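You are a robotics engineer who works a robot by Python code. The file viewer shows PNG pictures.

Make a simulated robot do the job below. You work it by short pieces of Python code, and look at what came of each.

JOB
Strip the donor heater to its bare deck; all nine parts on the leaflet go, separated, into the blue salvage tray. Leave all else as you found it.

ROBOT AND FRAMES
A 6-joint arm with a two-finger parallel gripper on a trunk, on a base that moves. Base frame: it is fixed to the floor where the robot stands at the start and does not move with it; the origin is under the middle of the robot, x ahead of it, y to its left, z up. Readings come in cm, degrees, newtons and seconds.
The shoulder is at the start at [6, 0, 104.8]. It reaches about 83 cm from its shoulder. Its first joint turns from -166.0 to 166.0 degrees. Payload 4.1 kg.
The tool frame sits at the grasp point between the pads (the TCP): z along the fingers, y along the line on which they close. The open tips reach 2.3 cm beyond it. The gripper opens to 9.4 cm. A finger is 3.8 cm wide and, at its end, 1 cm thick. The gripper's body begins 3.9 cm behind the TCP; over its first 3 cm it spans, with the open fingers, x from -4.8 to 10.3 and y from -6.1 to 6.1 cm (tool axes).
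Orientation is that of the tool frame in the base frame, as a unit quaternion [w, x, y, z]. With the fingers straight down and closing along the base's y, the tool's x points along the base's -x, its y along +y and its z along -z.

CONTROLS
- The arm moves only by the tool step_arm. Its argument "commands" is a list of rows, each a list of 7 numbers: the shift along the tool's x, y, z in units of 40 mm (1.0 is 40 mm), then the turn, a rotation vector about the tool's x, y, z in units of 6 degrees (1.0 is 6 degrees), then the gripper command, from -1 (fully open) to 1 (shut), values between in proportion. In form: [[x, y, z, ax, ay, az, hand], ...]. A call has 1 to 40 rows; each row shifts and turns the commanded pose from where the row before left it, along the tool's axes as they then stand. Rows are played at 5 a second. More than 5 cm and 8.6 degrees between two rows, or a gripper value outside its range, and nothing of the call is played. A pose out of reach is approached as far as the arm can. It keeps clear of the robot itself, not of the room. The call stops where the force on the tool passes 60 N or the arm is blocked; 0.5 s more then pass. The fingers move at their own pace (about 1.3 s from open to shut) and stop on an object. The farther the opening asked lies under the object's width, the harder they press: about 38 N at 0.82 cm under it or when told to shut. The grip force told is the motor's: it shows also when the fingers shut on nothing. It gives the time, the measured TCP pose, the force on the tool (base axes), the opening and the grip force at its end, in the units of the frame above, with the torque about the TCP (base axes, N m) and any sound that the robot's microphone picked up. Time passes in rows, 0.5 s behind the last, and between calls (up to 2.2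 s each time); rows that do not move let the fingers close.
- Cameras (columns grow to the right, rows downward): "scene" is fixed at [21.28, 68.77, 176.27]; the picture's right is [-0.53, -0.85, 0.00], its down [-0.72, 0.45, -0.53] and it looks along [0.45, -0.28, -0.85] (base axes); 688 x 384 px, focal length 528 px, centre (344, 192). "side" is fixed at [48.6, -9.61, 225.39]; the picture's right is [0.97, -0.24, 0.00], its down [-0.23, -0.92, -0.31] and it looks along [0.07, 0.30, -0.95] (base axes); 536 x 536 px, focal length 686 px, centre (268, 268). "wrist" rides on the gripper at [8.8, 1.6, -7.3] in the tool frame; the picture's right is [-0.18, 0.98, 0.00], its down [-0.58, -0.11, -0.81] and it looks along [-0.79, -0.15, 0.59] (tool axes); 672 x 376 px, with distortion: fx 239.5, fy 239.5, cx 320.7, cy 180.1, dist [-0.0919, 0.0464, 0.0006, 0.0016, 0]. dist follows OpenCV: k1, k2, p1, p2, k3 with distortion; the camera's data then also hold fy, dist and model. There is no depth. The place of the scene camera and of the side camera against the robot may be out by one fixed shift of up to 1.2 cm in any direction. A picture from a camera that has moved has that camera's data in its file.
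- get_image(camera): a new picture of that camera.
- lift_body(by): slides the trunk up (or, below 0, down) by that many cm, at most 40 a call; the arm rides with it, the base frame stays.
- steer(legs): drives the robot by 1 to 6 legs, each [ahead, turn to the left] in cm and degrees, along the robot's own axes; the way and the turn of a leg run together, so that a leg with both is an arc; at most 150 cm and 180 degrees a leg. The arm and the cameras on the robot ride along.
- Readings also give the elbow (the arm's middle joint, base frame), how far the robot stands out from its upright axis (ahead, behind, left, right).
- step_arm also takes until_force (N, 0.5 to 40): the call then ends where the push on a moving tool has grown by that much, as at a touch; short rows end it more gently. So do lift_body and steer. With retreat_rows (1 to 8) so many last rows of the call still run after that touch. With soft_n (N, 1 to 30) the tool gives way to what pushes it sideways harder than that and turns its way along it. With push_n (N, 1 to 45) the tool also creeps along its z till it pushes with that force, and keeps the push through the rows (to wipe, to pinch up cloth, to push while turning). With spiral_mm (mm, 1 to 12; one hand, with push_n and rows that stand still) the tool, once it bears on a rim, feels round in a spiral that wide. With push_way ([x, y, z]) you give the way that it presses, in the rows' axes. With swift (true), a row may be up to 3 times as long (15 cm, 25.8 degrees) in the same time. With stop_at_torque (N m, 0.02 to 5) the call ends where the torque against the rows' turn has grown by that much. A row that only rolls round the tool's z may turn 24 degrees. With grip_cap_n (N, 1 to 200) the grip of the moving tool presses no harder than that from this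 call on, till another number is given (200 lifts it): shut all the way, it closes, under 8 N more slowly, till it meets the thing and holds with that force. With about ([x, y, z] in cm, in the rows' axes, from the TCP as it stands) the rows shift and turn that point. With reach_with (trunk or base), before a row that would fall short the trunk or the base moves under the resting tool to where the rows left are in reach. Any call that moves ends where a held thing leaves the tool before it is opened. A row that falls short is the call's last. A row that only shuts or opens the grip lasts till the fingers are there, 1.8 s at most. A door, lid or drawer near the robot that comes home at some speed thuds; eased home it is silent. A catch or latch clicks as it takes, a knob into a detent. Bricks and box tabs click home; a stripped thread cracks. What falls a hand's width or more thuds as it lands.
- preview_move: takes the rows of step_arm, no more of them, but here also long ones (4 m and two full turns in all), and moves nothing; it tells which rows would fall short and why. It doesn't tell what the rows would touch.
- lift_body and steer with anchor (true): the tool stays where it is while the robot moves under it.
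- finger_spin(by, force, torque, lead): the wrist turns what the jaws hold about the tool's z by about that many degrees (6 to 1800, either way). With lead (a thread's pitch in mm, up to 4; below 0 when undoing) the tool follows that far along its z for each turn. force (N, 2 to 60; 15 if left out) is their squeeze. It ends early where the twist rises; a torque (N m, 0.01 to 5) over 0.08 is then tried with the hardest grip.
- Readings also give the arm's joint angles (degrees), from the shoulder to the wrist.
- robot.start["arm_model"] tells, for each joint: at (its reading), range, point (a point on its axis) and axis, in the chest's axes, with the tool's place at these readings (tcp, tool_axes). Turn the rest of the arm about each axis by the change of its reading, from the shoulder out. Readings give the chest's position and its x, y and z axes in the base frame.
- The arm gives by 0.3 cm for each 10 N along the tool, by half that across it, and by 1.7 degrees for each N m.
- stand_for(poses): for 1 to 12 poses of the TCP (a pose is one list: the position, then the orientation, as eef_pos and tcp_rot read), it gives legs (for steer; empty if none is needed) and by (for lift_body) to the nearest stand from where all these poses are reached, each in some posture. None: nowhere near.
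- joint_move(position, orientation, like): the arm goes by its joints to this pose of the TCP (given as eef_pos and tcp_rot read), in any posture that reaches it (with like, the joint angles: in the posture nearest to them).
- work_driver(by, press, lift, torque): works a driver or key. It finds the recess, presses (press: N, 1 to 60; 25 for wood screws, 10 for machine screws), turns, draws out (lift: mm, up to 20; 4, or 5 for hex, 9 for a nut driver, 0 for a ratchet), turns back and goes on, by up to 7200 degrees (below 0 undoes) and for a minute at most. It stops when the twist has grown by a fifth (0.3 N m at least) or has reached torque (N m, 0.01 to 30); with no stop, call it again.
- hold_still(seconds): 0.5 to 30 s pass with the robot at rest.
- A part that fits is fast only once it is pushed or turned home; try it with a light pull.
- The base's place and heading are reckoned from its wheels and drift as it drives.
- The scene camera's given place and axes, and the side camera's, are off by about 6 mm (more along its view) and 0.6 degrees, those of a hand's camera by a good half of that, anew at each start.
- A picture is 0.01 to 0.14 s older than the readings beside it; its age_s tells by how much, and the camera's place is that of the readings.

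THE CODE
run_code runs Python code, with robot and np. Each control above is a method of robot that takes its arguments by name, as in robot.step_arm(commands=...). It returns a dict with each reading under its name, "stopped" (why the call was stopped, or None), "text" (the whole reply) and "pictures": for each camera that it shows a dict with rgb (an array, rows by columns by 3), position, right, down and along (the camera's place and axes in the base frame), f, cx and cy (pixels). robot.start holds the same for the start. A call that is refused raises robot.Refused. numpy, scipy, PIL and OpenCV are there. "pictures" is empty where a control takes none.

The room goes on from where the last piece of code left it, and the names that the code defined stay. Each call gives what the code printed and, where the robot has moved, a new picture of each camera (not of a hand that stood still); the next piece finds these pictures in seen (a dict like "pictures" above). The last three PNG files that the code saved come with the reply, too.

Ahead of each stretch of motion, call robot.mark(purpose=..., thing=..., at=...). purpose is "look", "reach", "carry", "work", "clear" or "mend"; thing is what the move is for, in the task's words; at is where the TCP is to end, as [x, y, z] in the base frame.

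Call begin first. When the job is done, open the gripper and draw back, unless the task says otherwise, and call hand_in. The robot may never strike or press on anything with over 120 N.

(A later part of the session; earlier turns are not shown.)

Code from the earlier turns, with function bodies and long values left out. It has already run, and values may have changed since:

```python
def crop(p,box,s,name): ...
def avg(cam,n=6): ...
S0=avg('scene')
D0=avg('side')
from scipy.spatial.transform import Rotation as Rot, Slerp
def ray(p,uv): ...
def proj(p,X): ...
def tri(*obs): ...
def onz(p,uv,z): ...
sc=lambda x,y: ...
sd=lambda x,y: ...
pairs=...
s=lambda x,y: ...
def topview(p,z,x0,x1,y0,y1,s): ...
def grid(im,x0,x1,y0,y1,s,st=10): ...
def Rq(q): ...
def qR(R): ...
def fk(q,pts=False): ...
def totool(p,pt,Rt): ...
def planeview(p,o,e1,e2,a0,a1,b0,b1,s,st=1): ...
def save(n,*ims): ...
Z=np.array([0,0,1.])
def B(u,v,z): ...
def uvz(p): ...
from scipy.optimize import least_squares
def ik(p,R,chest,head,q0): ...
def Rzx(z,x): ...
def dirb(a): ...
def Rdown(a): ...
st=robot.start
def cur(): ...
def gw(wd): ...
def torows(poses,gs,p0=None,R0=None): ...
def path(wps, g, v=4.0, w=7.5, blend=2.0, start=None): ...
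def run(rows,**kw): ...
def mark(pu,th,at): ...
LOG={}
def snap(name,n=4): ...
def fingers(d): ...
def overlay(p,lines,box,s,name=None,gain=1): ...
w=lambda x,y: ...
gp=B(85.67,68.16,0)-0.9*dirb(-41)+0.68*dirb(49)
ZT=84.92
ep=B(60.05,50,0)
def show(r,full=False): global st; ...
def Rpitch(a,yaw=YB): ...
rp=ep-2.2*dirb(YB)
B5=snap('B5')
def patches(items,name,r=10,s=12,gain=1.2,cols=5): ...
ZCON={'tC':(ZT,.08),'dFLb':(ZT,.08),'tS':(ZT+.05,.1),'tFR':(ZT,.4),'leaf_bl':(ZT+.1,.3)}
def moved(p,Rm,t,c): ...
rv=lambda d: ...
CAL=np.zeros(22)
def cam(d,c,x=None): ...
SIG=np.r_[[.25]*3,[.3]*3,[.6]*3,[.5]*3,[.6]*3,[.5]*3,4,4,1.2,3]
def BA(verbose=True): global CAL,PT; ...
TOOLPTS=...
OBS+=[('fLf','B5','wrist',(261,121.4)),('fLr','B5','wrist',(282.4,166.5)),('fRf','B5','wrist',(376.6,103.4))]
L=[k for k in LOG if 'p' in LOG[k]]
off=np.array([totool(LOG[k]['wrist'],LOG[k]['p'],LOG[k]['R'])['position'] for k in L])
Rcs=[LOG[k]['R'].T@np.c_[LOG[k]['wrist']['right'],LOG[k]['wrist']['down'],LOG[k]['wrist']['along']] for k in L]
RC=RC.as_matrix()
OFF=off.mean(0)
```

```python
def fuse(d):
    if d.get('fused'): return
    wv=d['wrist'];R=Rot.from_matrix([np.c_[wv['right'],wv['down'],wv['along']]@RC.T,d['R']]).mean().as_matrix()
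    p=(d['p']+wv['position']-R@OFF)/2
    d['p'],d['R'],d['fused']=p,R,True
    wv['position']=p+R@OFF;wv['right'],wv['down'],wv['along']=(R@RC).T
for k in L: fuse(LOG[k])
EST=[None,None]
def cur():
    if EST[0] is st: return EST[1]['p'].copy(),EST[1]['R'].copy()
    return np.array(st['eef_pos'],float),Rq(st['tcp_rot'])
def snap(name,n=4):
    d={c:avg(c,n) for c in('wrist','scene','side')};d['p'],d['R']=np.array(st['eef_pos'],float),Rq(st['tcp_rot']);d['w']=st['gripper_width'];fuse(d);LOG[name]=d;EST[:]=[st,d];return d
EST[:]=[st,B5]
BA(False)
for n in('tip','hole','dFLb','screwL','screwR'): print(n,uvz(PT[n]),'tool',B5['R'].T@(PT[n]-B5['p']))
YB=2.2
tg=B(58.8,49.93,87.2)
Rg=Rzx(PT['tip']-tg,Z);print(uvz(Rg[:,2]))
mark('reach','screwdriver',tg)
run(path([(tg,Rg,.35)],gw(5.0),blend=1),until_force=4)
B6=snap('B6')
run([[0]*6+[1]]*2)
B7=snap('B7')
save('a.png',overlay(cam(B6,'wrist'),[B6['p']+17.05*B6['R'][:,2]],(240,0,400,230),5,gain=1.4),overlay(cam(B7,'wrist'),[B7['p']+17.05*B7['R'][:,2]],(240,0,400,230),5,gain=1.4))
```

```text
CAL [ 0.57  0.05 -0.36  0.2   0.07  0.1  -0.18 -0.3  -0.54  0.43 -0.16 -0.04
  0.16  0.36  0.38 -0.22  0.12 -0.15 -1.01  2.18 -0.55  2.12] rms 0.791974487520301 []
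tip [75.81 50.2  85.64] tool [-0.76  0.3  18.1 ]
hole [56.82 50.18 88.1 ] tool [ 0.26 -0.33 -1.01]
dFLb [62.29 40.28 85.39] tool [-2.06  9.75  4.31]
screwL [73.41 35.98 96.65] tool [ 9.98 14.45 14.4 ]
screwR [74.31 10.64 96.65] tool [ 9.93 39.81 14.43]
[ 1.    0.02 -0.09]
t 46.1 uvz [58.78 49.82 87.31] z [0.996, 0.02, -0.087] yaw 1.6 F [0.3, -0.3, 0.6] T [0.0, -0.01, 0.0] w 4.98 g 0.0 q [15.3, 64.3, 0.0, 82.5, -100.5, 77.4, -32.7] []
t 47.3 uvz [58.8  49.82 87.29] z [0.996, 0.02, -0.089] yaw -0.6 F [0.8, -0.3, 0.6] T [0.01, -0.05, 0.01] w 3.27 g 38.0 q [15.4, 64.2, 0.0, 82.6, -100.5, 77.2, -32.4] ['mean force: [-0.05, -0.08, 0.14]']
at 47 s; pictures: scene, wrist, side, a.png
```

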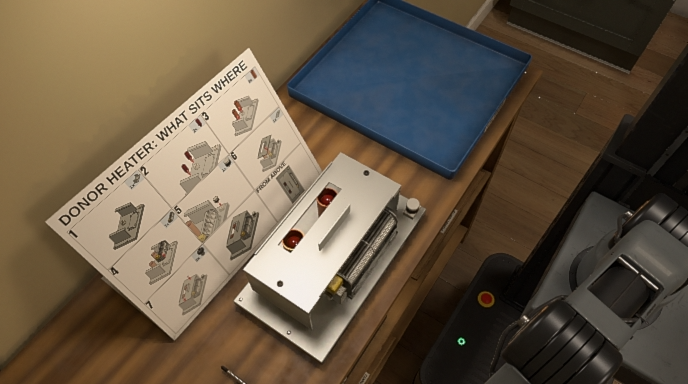

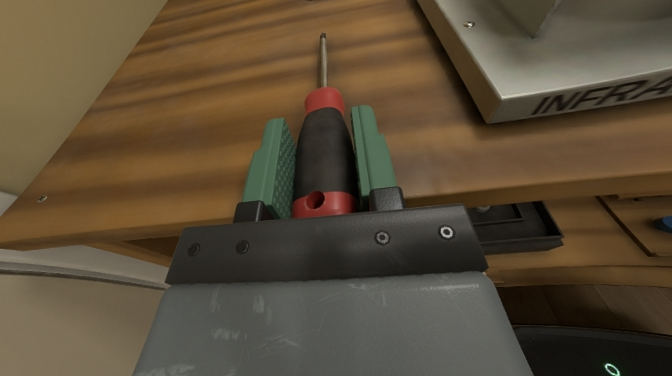

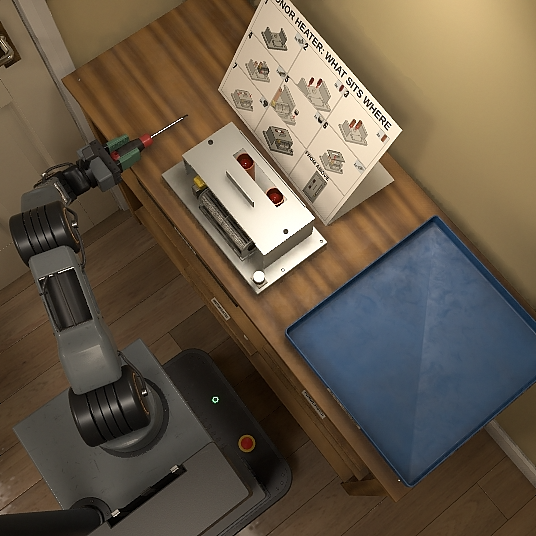

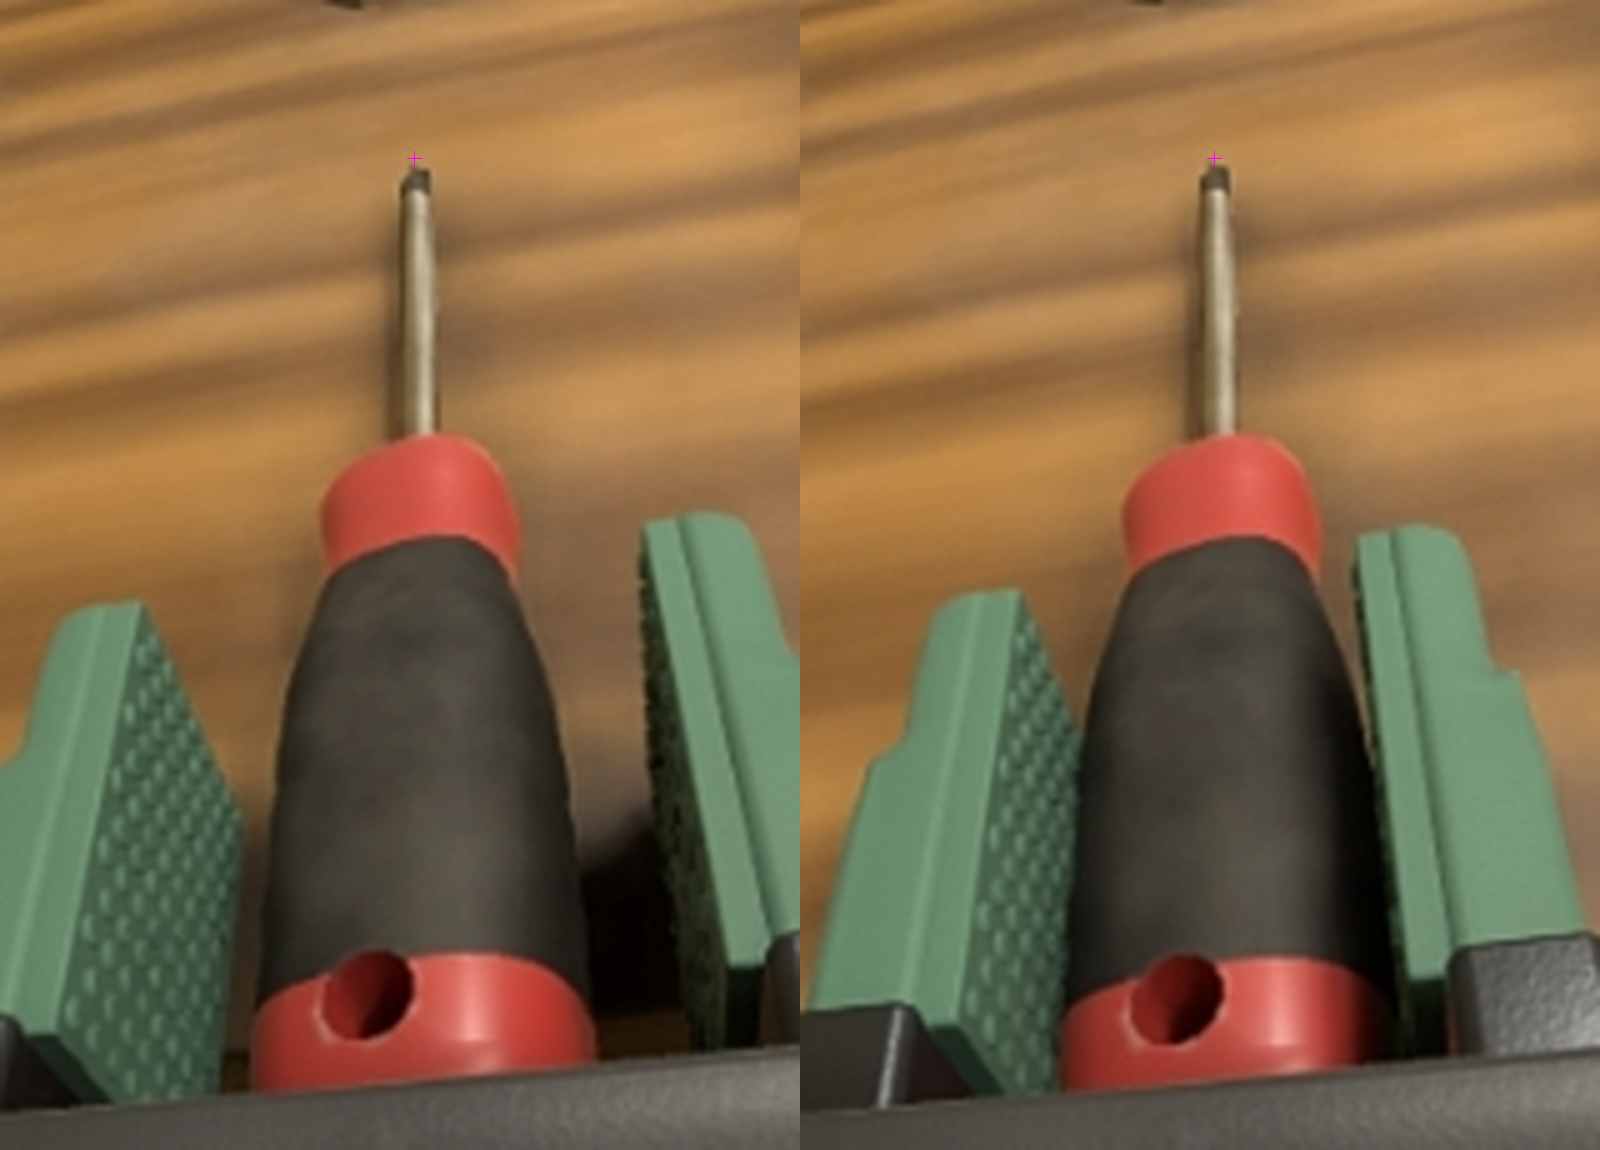

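```python
EDGE_DRV=(B7['p'].copy(),B7['R'].copy())
TIP=np.array([-0.25,0,17.05])
def attip(t,R): return (np.array(t)-R@TIP,R)
rz=lambda a:rv([0,0,a])
mark('carry','screwdriver to left screw',attip(PT['screwL']+0.6*Z,Rdown(-160))[0])
show(robot.lift_body(by=10))
B8=snap('B8')
wps=[attip(B(75.3,48,100),Rpitch(58)@rz(15)),attip(B(74.5,42,101.5),Rpitch(28)@rz(70)),attip(PT['screwL']+2.8*Z,Rpitch(0)@rz(162))]
rows=path(wps,1,v=3.5,w=8)
pv=robot.preview_move(commands=rows)['text'];print(len(rows),pv)
q=np.array(st['joint angles'])
for p,R in wps:
    q,e=ik(p,R,np.array(st['chest position']),115,q);print(q,e)
if 'every row' in pv: run(rows);C1=snap('C1')
```

```text
t 49.1 uvz [58.85 49.85 97.22] z [0.996, 0.019, -0.09] yaw -1.7 F [0.1, 0.6, -0.9] T [-0.02, 0.06, 0.0] w 3.27 g 38.2 q [15.4, 64.2, 0.0, 82.7, -100.5, 77.1, -32.4] []
26 every row is in reach
[ 21.36  37.48   0.    92.11 -75.57  54.03 -46.63] 3.1942080977585854e-14
[ 36.76  28.44   0.    81.76 -26.95  54.88 -45.06] 1.6655217949479824e-08
[52.1  41.89  0.   56.52 -0.   81.59 18.79] 6.741185258361551e-14
t 54.5 uvz [ 73.21  35.94 116.79] z [0.002, -0.006, -1.0] yaw -160.0 F [0.8, -0.3, -0.8] T [-0.02, 0.01, 0.0] w 3.27 g 37.7 q [52.0, 42.4, 0.0, 55.4, -0.2, 82.4, 18.9] []
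at 55 s; pictures: scene, wrist, side
```

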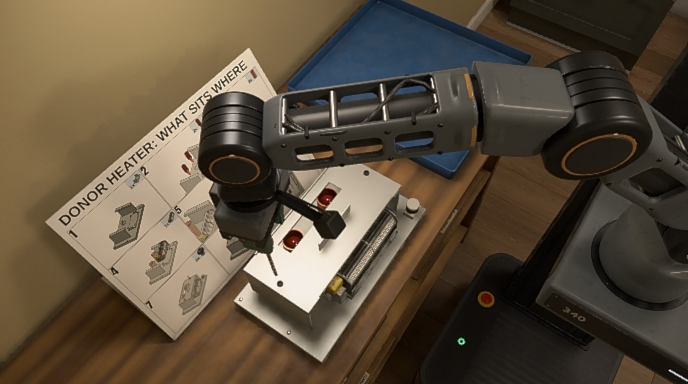

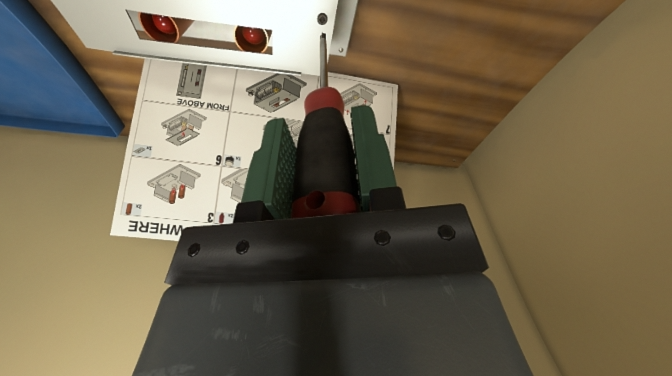

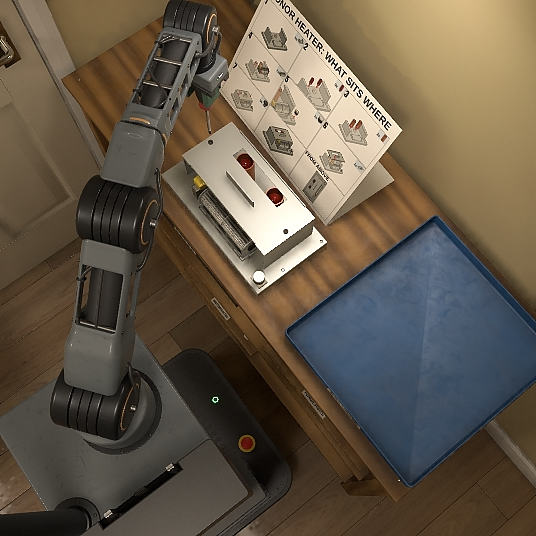

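```python
def tipviews(d,X,name,r=18,s=14):
    t=d['p']+d['R']@TIP;ims=[]
    for c in('wrist','scene','side'):
        p=cam(d,c);m=(proj(p,t)+proj(p,X))/2;x,y=int(m[0]),int(m[1])
        print(c,'origin',(x-r,y-r),'scale',s,'tip',proj(p,t),'screw',proj(p,X))
        ims.append(overlay(p,[t,X],(x-r,y-r,x+r,y+r),s))
    save(name,*ims)
tipviews(C1,PT['screwL'],'a.png')
overlay(cam(C1,'wrist'),[PT[k] for k in('plate_backL','plate_backR','sleeveL','sleeveR','leaf_bl','screwL')],(60,0,420,110),4,'b.png');
```

```text
wrist origin (305, 9) scale 14 tip [323.31  34.36] screw [323.12  21.44]
scene origin (260, 261) scale 14 tip [277.19 276.06] screw [279.92 283.66]
side origin (191, 120) scale 14 tip [209.47 134.65] screw [210.51 142.15]
at 55 s; pictures: a.png, b.png
```

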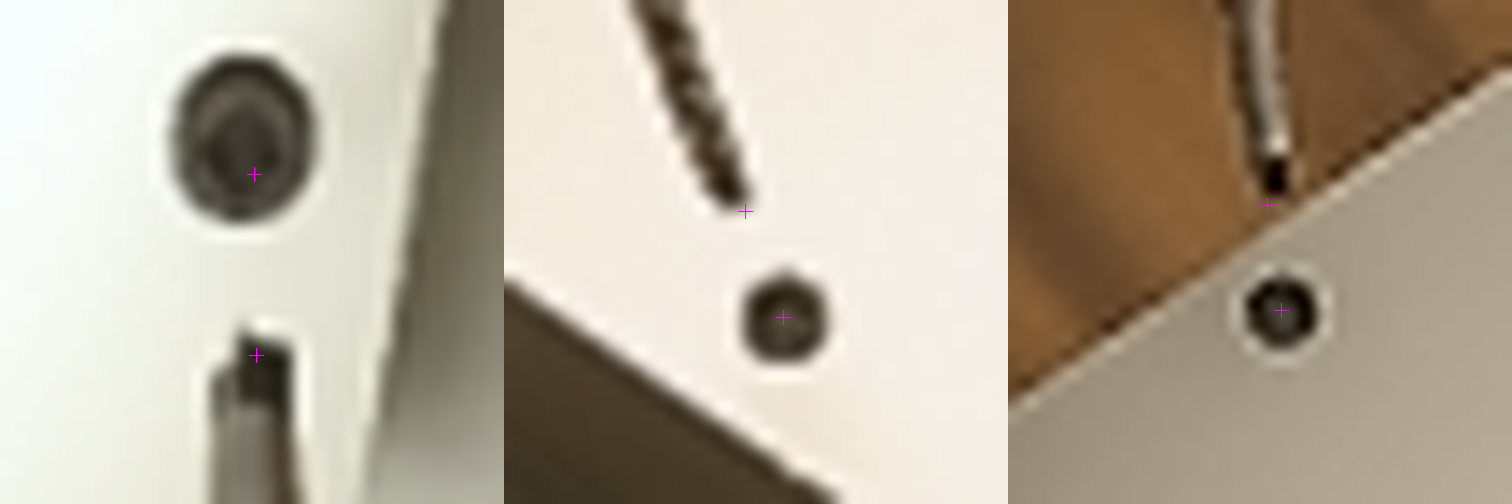

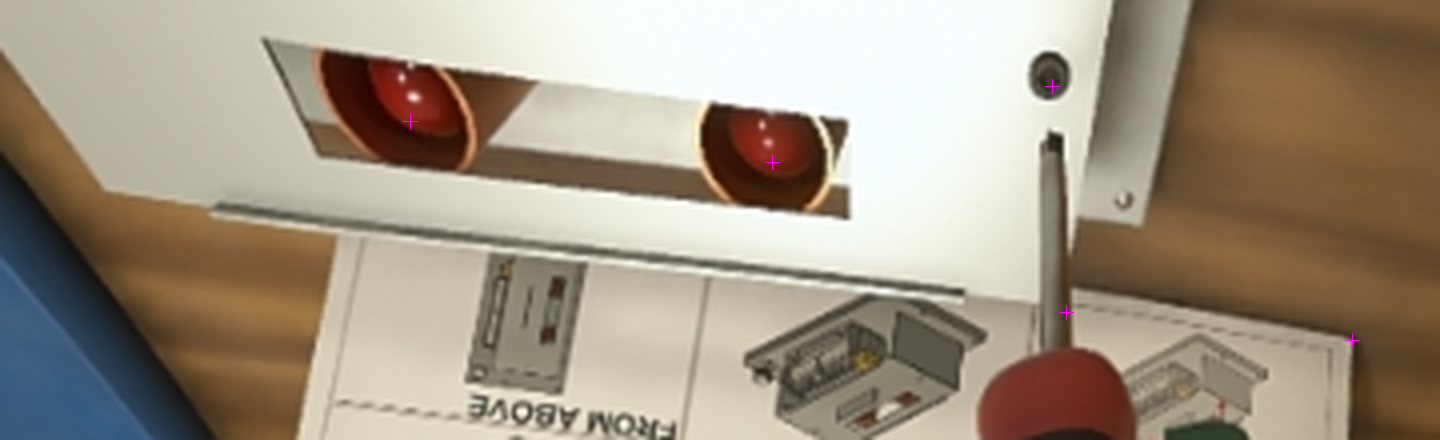

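```python
TOOLPTS['tipT']=(TIP.copy(),np.array([1,1,1.]))
OBS+=[('tipT','C1','wrist',(305+254/14,9+352/14)),('tipT','C1','scene',(260+(735-504)/14,261+207/14)),('tipT','C1','side',(191+(1275-1008)/14,120+193/14)),
('tipT','B7','scene',(221.4,366.3)),('tipT','B7','side',(188,115)),
('screwL','C1','wrist',(305+243/14,9+140/14)),('plate_backR','C1','wrist',(60+104/4,189/4)),('leaf_bl','C1','wrist',(60+1353/4,338/4)),
('dS2','C1','wrist',(60+1124/4,200/4)),('dS2','S','scene',sc(104,796))]
BA(False);TIP=PT['tipT'].copy();print(TIP,uvz(PT['screwL']),uvz(PT['screwR']),uvz(PT['plate_backR']),'tip now',uvz(C1['p']+C1['R']@TIP))
tg=attip(PT['screwL']+0.9*Z,Rdown(-160))
run(path([(tg[0],tg[1],.8)],1));C2=snap('C2')
tipviews(C2,PT['screwL'],'a.png')
```

```text
CAL [ 0.53  0.04 -0.32  0.15 -0.03  0.11 -0.11 -0.34 -0.49  0.49 -0.21 -0.03
  0.08  0.39  0.31 -0.2   0.01 -0.12 -1.31  2.03 -0.65  1.81] rms 0.8330263005983499 [(('tC', 'S', 'side'), np.float64(2.4))]
[-0.26  0.01 17.05] [73.26 35.93 96.63] [74.04 10.62 96.63] [80.47  9.44 96.41] tip now [73.48 36.04 99.71]
t 55.9 uvz [ 73.11  35.96 114.48] z [-0.004, 0.0, -1.0] yaw -160.0 F [-0.2, 0.2, -1.6] T [0.0, 0.0, 0.03] w 3.27 g 37.5 q [52.2, 42.0, 0.0, 59.7, 0.2, 78.4, 18.5] []
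wrist origin (304, 14) scale 14 tip [323.17  33.88] screw [322.13  30.42]
scene origin (261, 264) scale 14 tip [279.1 282.2] screw [280.04 283.63]
side origin (192, 123) scale 14 tip [209.98 139.98] screw [210.57 142.16]
at 56 s; pictures: scene, wrist, side, a.png
```

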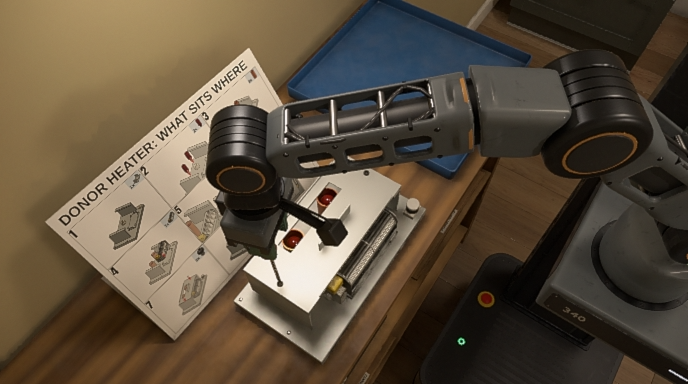

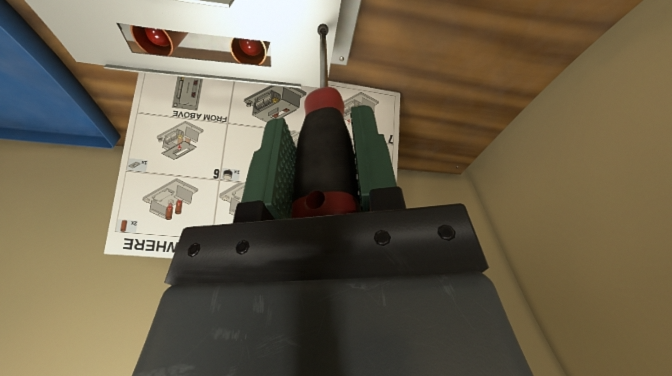

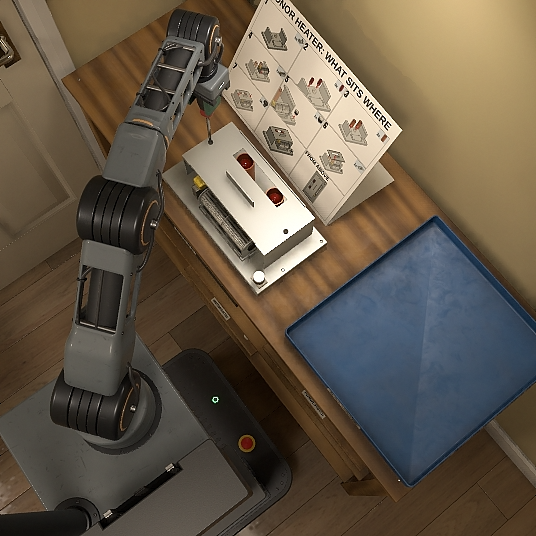

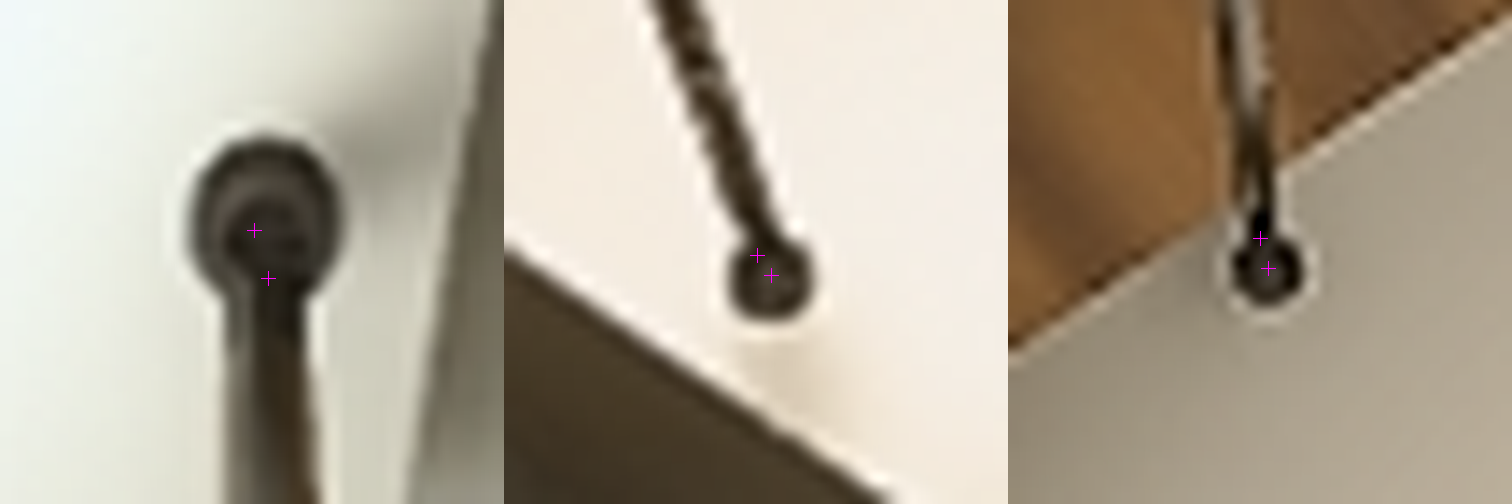

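```python
mark('work','left screw',cur()[0]-1.0*Z)
show(robot.work_driver(by=-720,press=12,lift=4),True)
C3=snap('C3');tipviews(C3,PT['screwL'],'a.png')
```

```text
time_s: 111.5
eef_pos: [52.02, 62.76, 114.18]
tcp_rot: [0.002, 0.986, 0.166, 0.007]
force: [0.1, 0.2, -1.6]
wrist_torque: [-0.01, -0.02, 0.01]
gripper_width: 3.26
finger_force: 37.9
joint angles: [51.9, 42.3, 0.0, 59.7, -0.8, 77.7, -135.9]
elbow: [36.87, 32.97, 135.68]
trunk travel left (down, up): [-57.7, 1.3]
robot x, y, heading: [28.11, 6.06, 115.1]
stands out: [46.7, 26.1, 29.8, 56.7]
chest position: [28.4, 6.2, 114.71]
chest axes: [[-0.4214, 0.9069, 0.0], [-0.9069, -0.4214, 0.0], [0.0, 0.0, 1.0]]
turned: -383.0
uvz [ 73.18  35.92 114.18]
wrist origin (304, 14) scale 14 tip [323.17  33.88] screw [321.41  31.56]
scene origin (262, 264) scale 14 tip [280.64 281.89] screw [280.04 283.63]
side origin (192, 123) scale 14 tip [210.55 141.7 ] screw [210.57 142.16]
at 112 s; pictures: scene, wrist, side, a.png
```

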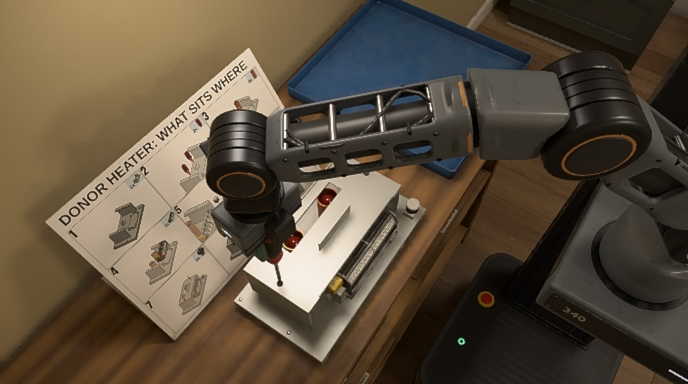

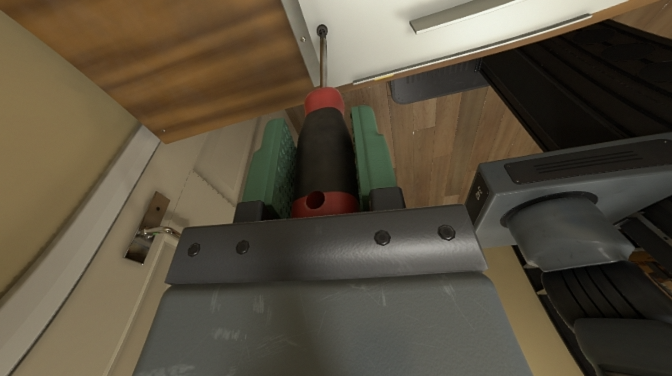

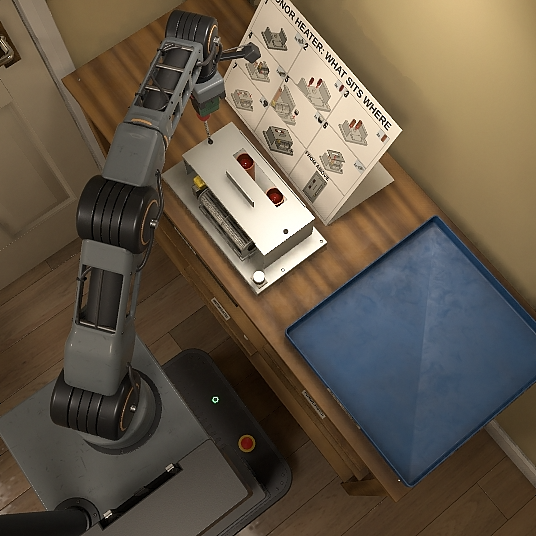

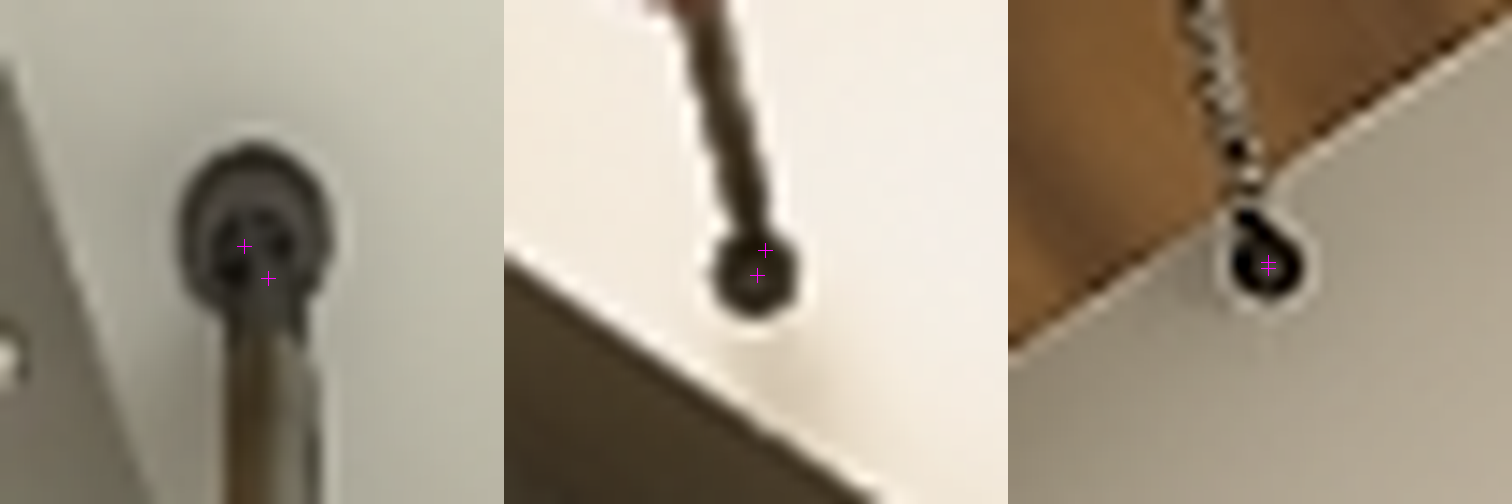

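```python
tg=attip(PT['screwR']+1.6*Z,Rdown(170))
mark('carry','screwdriver to right screw',tg[0]-0.8*Z)
p,R=cur()
sL,sR=PT['screwL'],PT['screwR']
rows=path([(p+1.5*Z,R,1),attip(.8*sL+.2*sR+3.6*Z,Rdown(-40)),attip(.5*sL+.5*sR+3.8*Z,Rdown(-100)),attip(.2*sL+.8*sR+3.6*Z,Rdown(-155)),tg],1,w=8)
pv=robot.preview_move(commands=rows)['text'];print(len(rows),pv)
if 'every row' in pv: run(rows);C4=snap('C4');tipviews(C4,sR,'a.png')
def blob(p,uv,r=7):
    x,y=int(round(uv[0])),int(round(uv[1]));g=p['rgb'][y-r:y+r,x-r:x+r].astype(float).mean(2)
    yy,xx=np.mgrid[y-r:y+r,x-r:x+r]+.5;d=np.hypot(xx-uv[0],yy-uv[1])
    bg=np.median(g[(d>r-1.5)&(d<r)]);lo=np.percentile(g,8);wt=np.clip((bg-g)/(bg-lo),0,.85)*(d<r);wt[wt<.12]=0
    return np.array([(wt*xx).sum(),(wt*yy).sum()])/wt.sum()
for c,P0,r_ in(('scene',S0,6),('side',D0,4)):
    uv=proj(cam('S',c),sL);print(c,blob(C4[c],uv,r_)-blob(P0,uv,r_),'per cm',proj(cam('S',c),sL+Z)-uv)
```

```text
27 every row is in reach
t 117.3 uvz [ 73.63  10.75 115.2 ] z [-0.001, 0.004, -1.0] yaw 170.1 F [-0.5, 0.4, -1.5] T [-0.02, 0.0, 0.0] w 3.26 g 38.5 q [77.7, 20.2, 0.0, 92.8, 0.2, 66.8, 23.0] []
wrist origin (304, 13) scale 14 tip [323.17  33.88] screw [322.74  28.79]
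scene origin (348, 152) scale 14 tip [367.06 168.62] screw [366.55 172.98]
side origin (267, 211) scale 14 tip [285.56 228.44] screw [286.03 231.26]
scene [ 0.01 -0.32] per cm [-0.72 -2.42]
side [-0.01 -0.39] per cm [-0.38 -2.32]
at 117 s; pictures: scene, wrist, side, a.png
```

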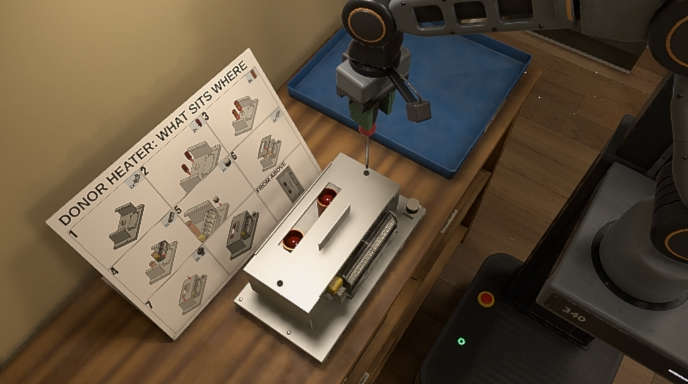

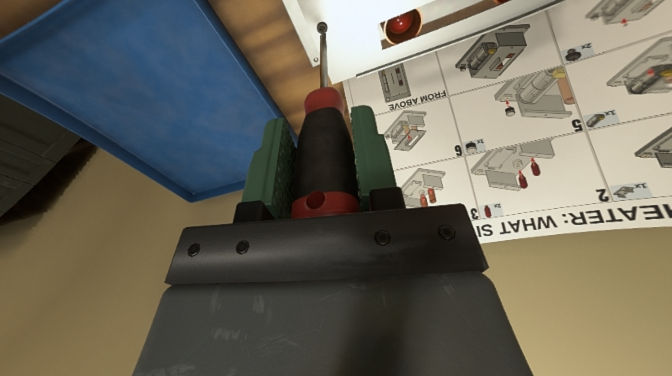

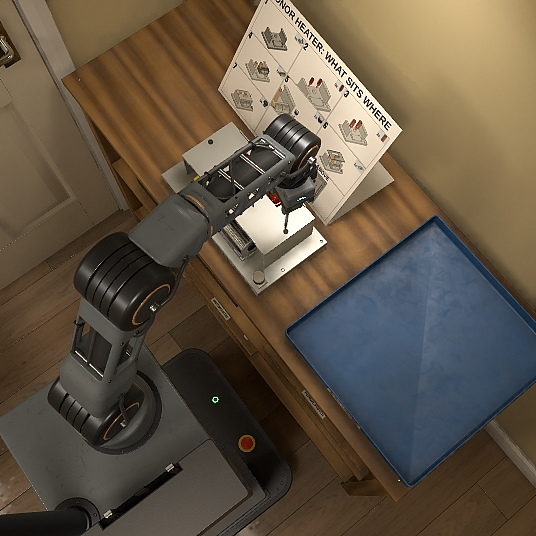

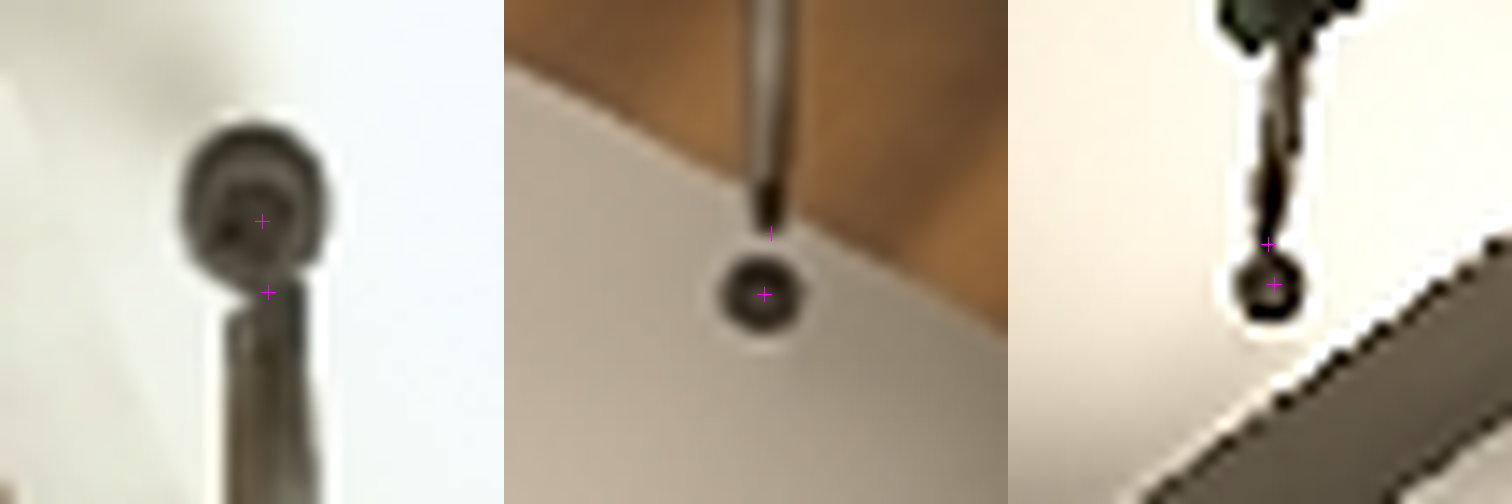

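```python
OBS+=[('screwR','C4','wrist',(322.2,27.6)),('tipT','C4','scene',(348+(770-504)/14,152+232/14)),('screwL','C2','wrist',(304+266/14,14+222/14))]
BA(False);TIP=PT['tipT'].copy()
X=onz(cam(C4,'wrist'),(322.2,27.6),PT['screwR'][2]);print(uvz(X),uvz(PT['screwR']),uvz(C4['p']+C4['R']@TIP))
tg=attip((X+PT['screwR'])/2+0.85*Z,Rdown(170))
run(path([(tg[0],tg[1],.6)],1,blend=1));C5=snap('C5')
tipviews(C5,PT['screwR'],'a.png')
```

```text
CAL [ 0.52  0.05 -0.32  0.16 -0.01  0.14 -0.11 -0.33 -0.52  0.48 -0.24 -0.03
  0.08  0.38  0.33 -0.2  -0.01 -0.11 -1.38  2.02 -0.64  1.75] rms 0.8405259740737661 [(('tC', 'S', 'side'), np.float64(2.5))]
[73.92 10.6  96.62] [73.96 10.61 96.62] [73.91 10.7  98.2 ]
t 118.3 uvz [ 73.63  10.52 114.48] z [0.004, 0.005, -1.0] yaw 170.2 F [0.4, -0.3, -0.9] T [-0.02, -0.03, -0.03] w 3.26 g 38.3 q [77.8, 20.6, 0.0, 93.5, 0.2, 65.7, 22.7] []
wrist origin (305, 13) scale 14 tip [323.22  33.69] screw [323.2   29.66]
scene origin (348, 153) scale 14 tip [366.69 170.28] screw [366.72 173.05]
side origin (268, 212) scale 14 tip [286.29 229.86] screw [285.92 231.39]
at 118 s; pictures: scene, wrist, side, a.png
```

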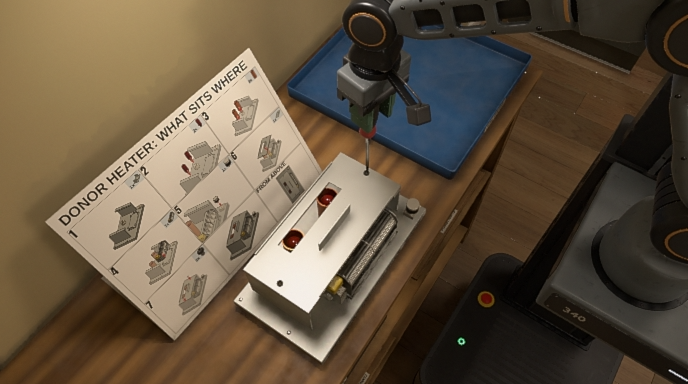

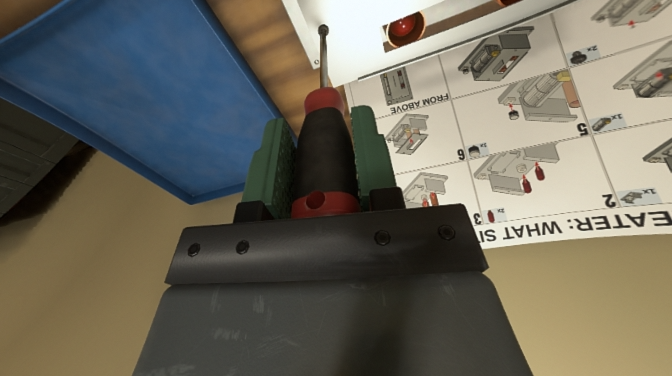

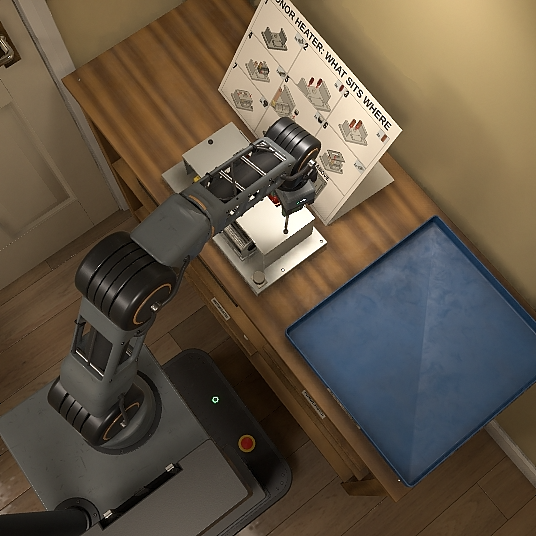

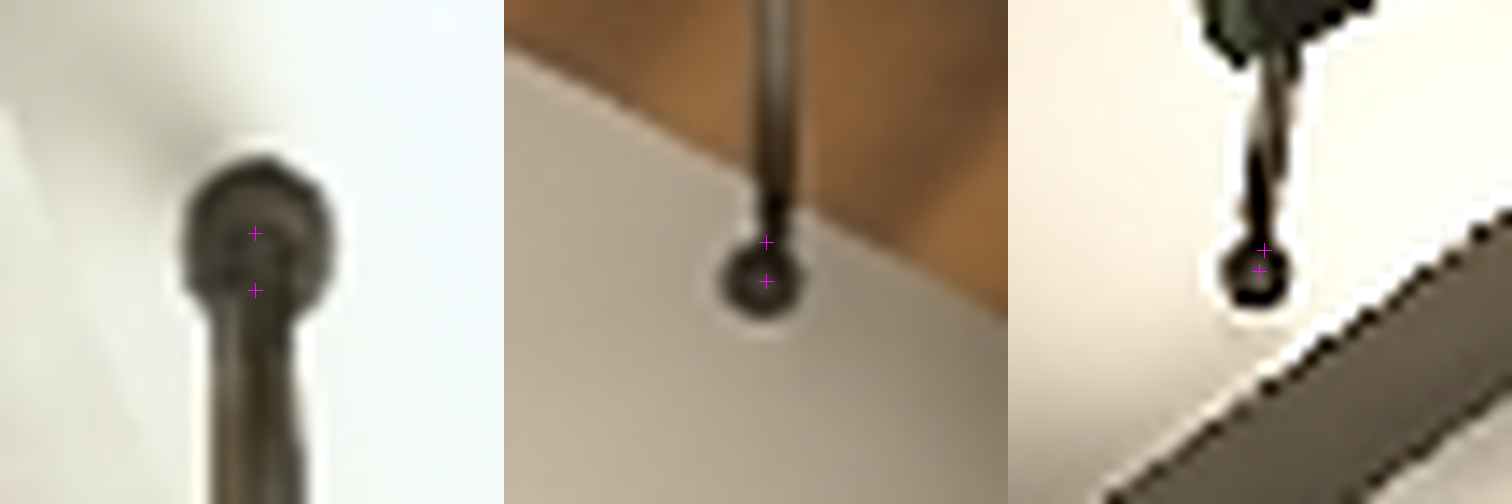

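```python
mark('work','right screw',cur()[0]-1.0*Z)
show(robot.work_driver(by=-400,press=12,lift=4))
C6=snap('C6');tipviews(C6,PT['screwR'],'a.png')
crop(np.ascontiguousarray(C5['wrist']['rgb'][::-1,::-1]),(0,120,330,376),4,'b.png')
```

```text
t 175.8 uvz [ 74.11  10.39 113.8 ] z [-0.012, 0.008, -1.0] yaw 149.5 F [0.2, 0.6, -0.5] T [-0.02, -0.05, 0.03] w 3.26 g 38.0 q [78.1, 21.9, 0.0, 92.8, 0.7, 65.8, 42.9] ['turned: -398.0']
wrist origin (304, 13) scale 14 tip [323.22  33.69] screw [322.6   30.25]
scene origin (348, 154) scale 14 tip [366.09 171.45] screw [366.72 173.05]
side origin (268, 213) scale 14 tip [287.17 230.86] screw [285.92 231.39]
at 176 s; pictures: scene, wrist, side, a.png, b.png
```

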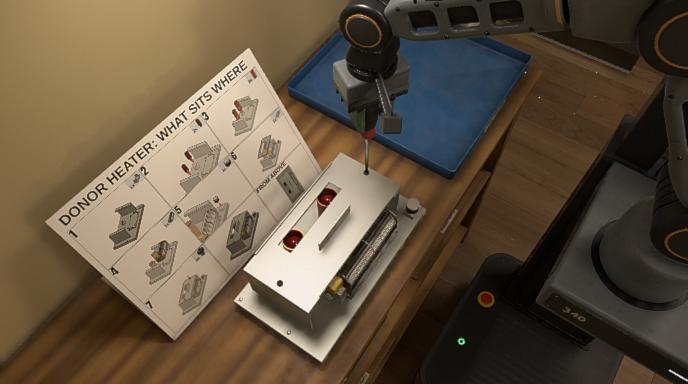

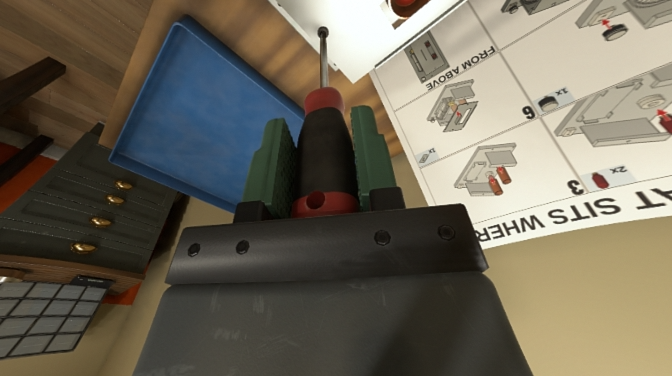

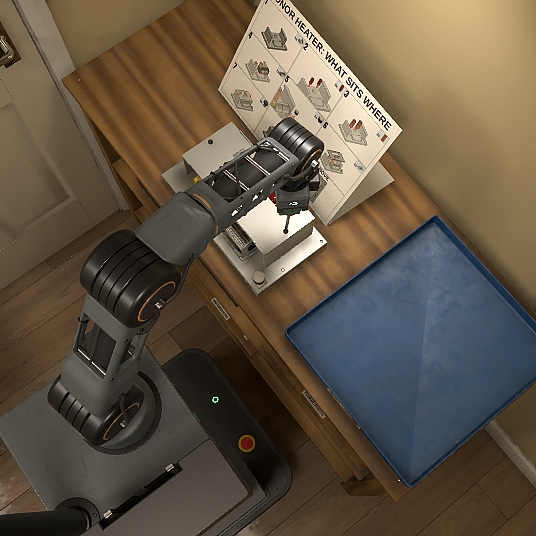

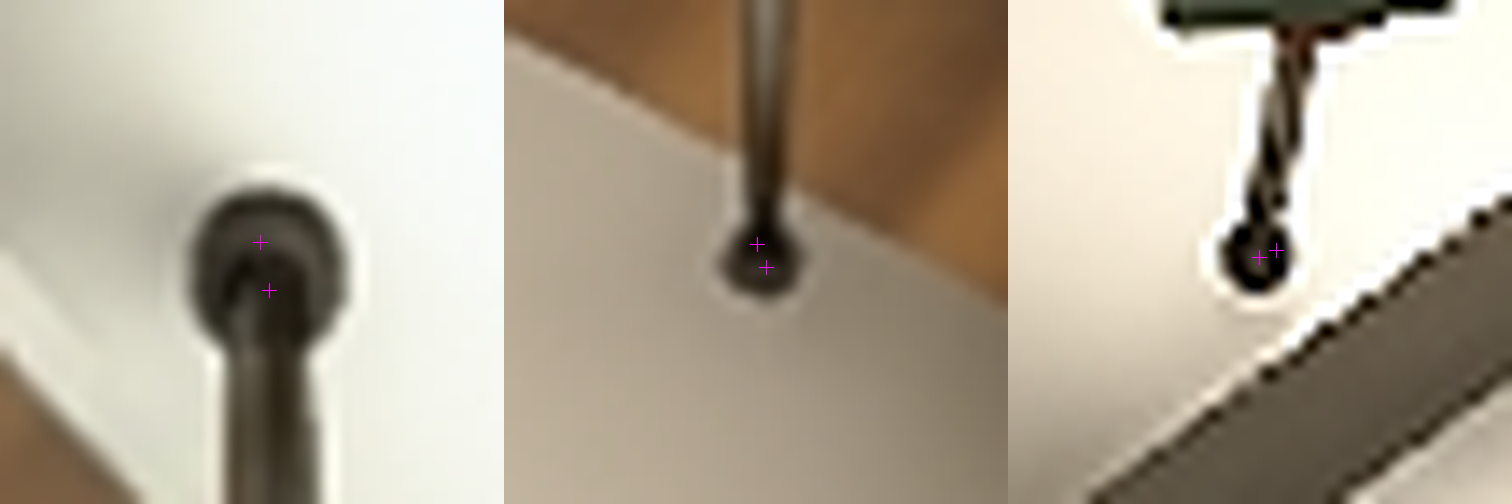

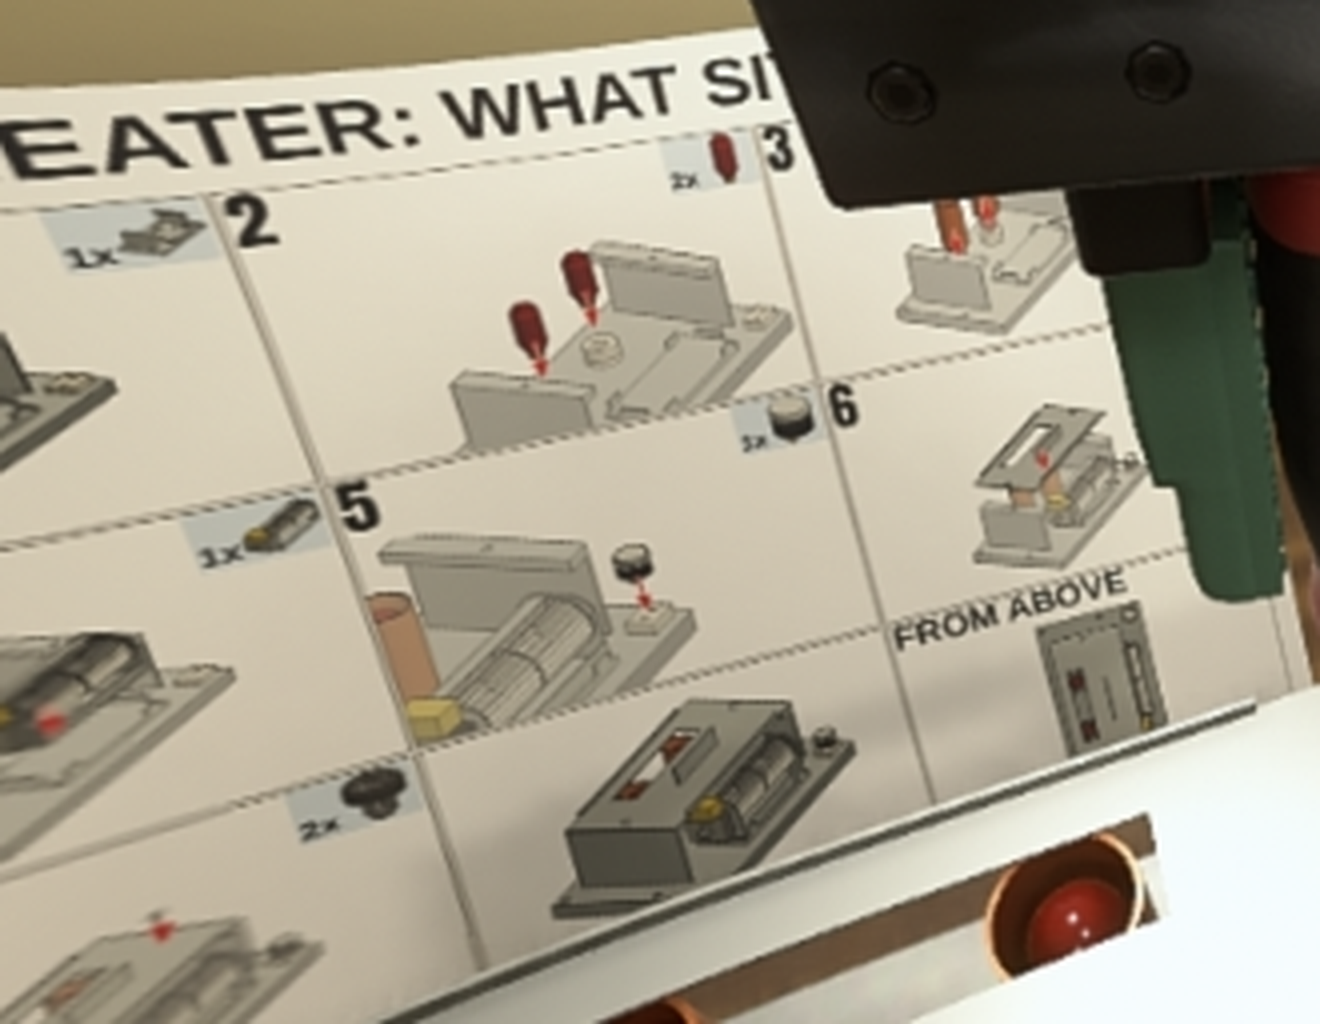

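```python
rows=[[0]*6+[1]]*4+[[0,0,0,0,0,-8/6,1]]*23
r=robot.step_arm(commands=rows,push_n=9,about=[float(x) for x in TIP],stop_at_torque=0.2);show(r)
C7=snap('C7');tipviews(C7,PT['screwR'],'a.png')
```

```text
t 181.7 uvz [ 74.55  10.33 113.77] z [-0.015, 0.005, -1.0] yaw -26.5 F [-1.1, -0.9, 8.8] T [-0.16, 0.17, 0.01] w 3.26 g 37.6 q [78.4, 22.9, 0.0, 91.6, 0.5, 66.3, -141.4] []
wrist origin (304, 16) scale 14 tip [323.22  33.69] screw [321.92  35.17]
scene origin (348, 154) scale 14 tip [367.09 171.91] screw [366.72 173.05]
side origin (268, 213) scale 14 tip [286.76 231.84] screw [285.92 231.39]
at 182 s; pictures: scene, wrist, side, a.png
```

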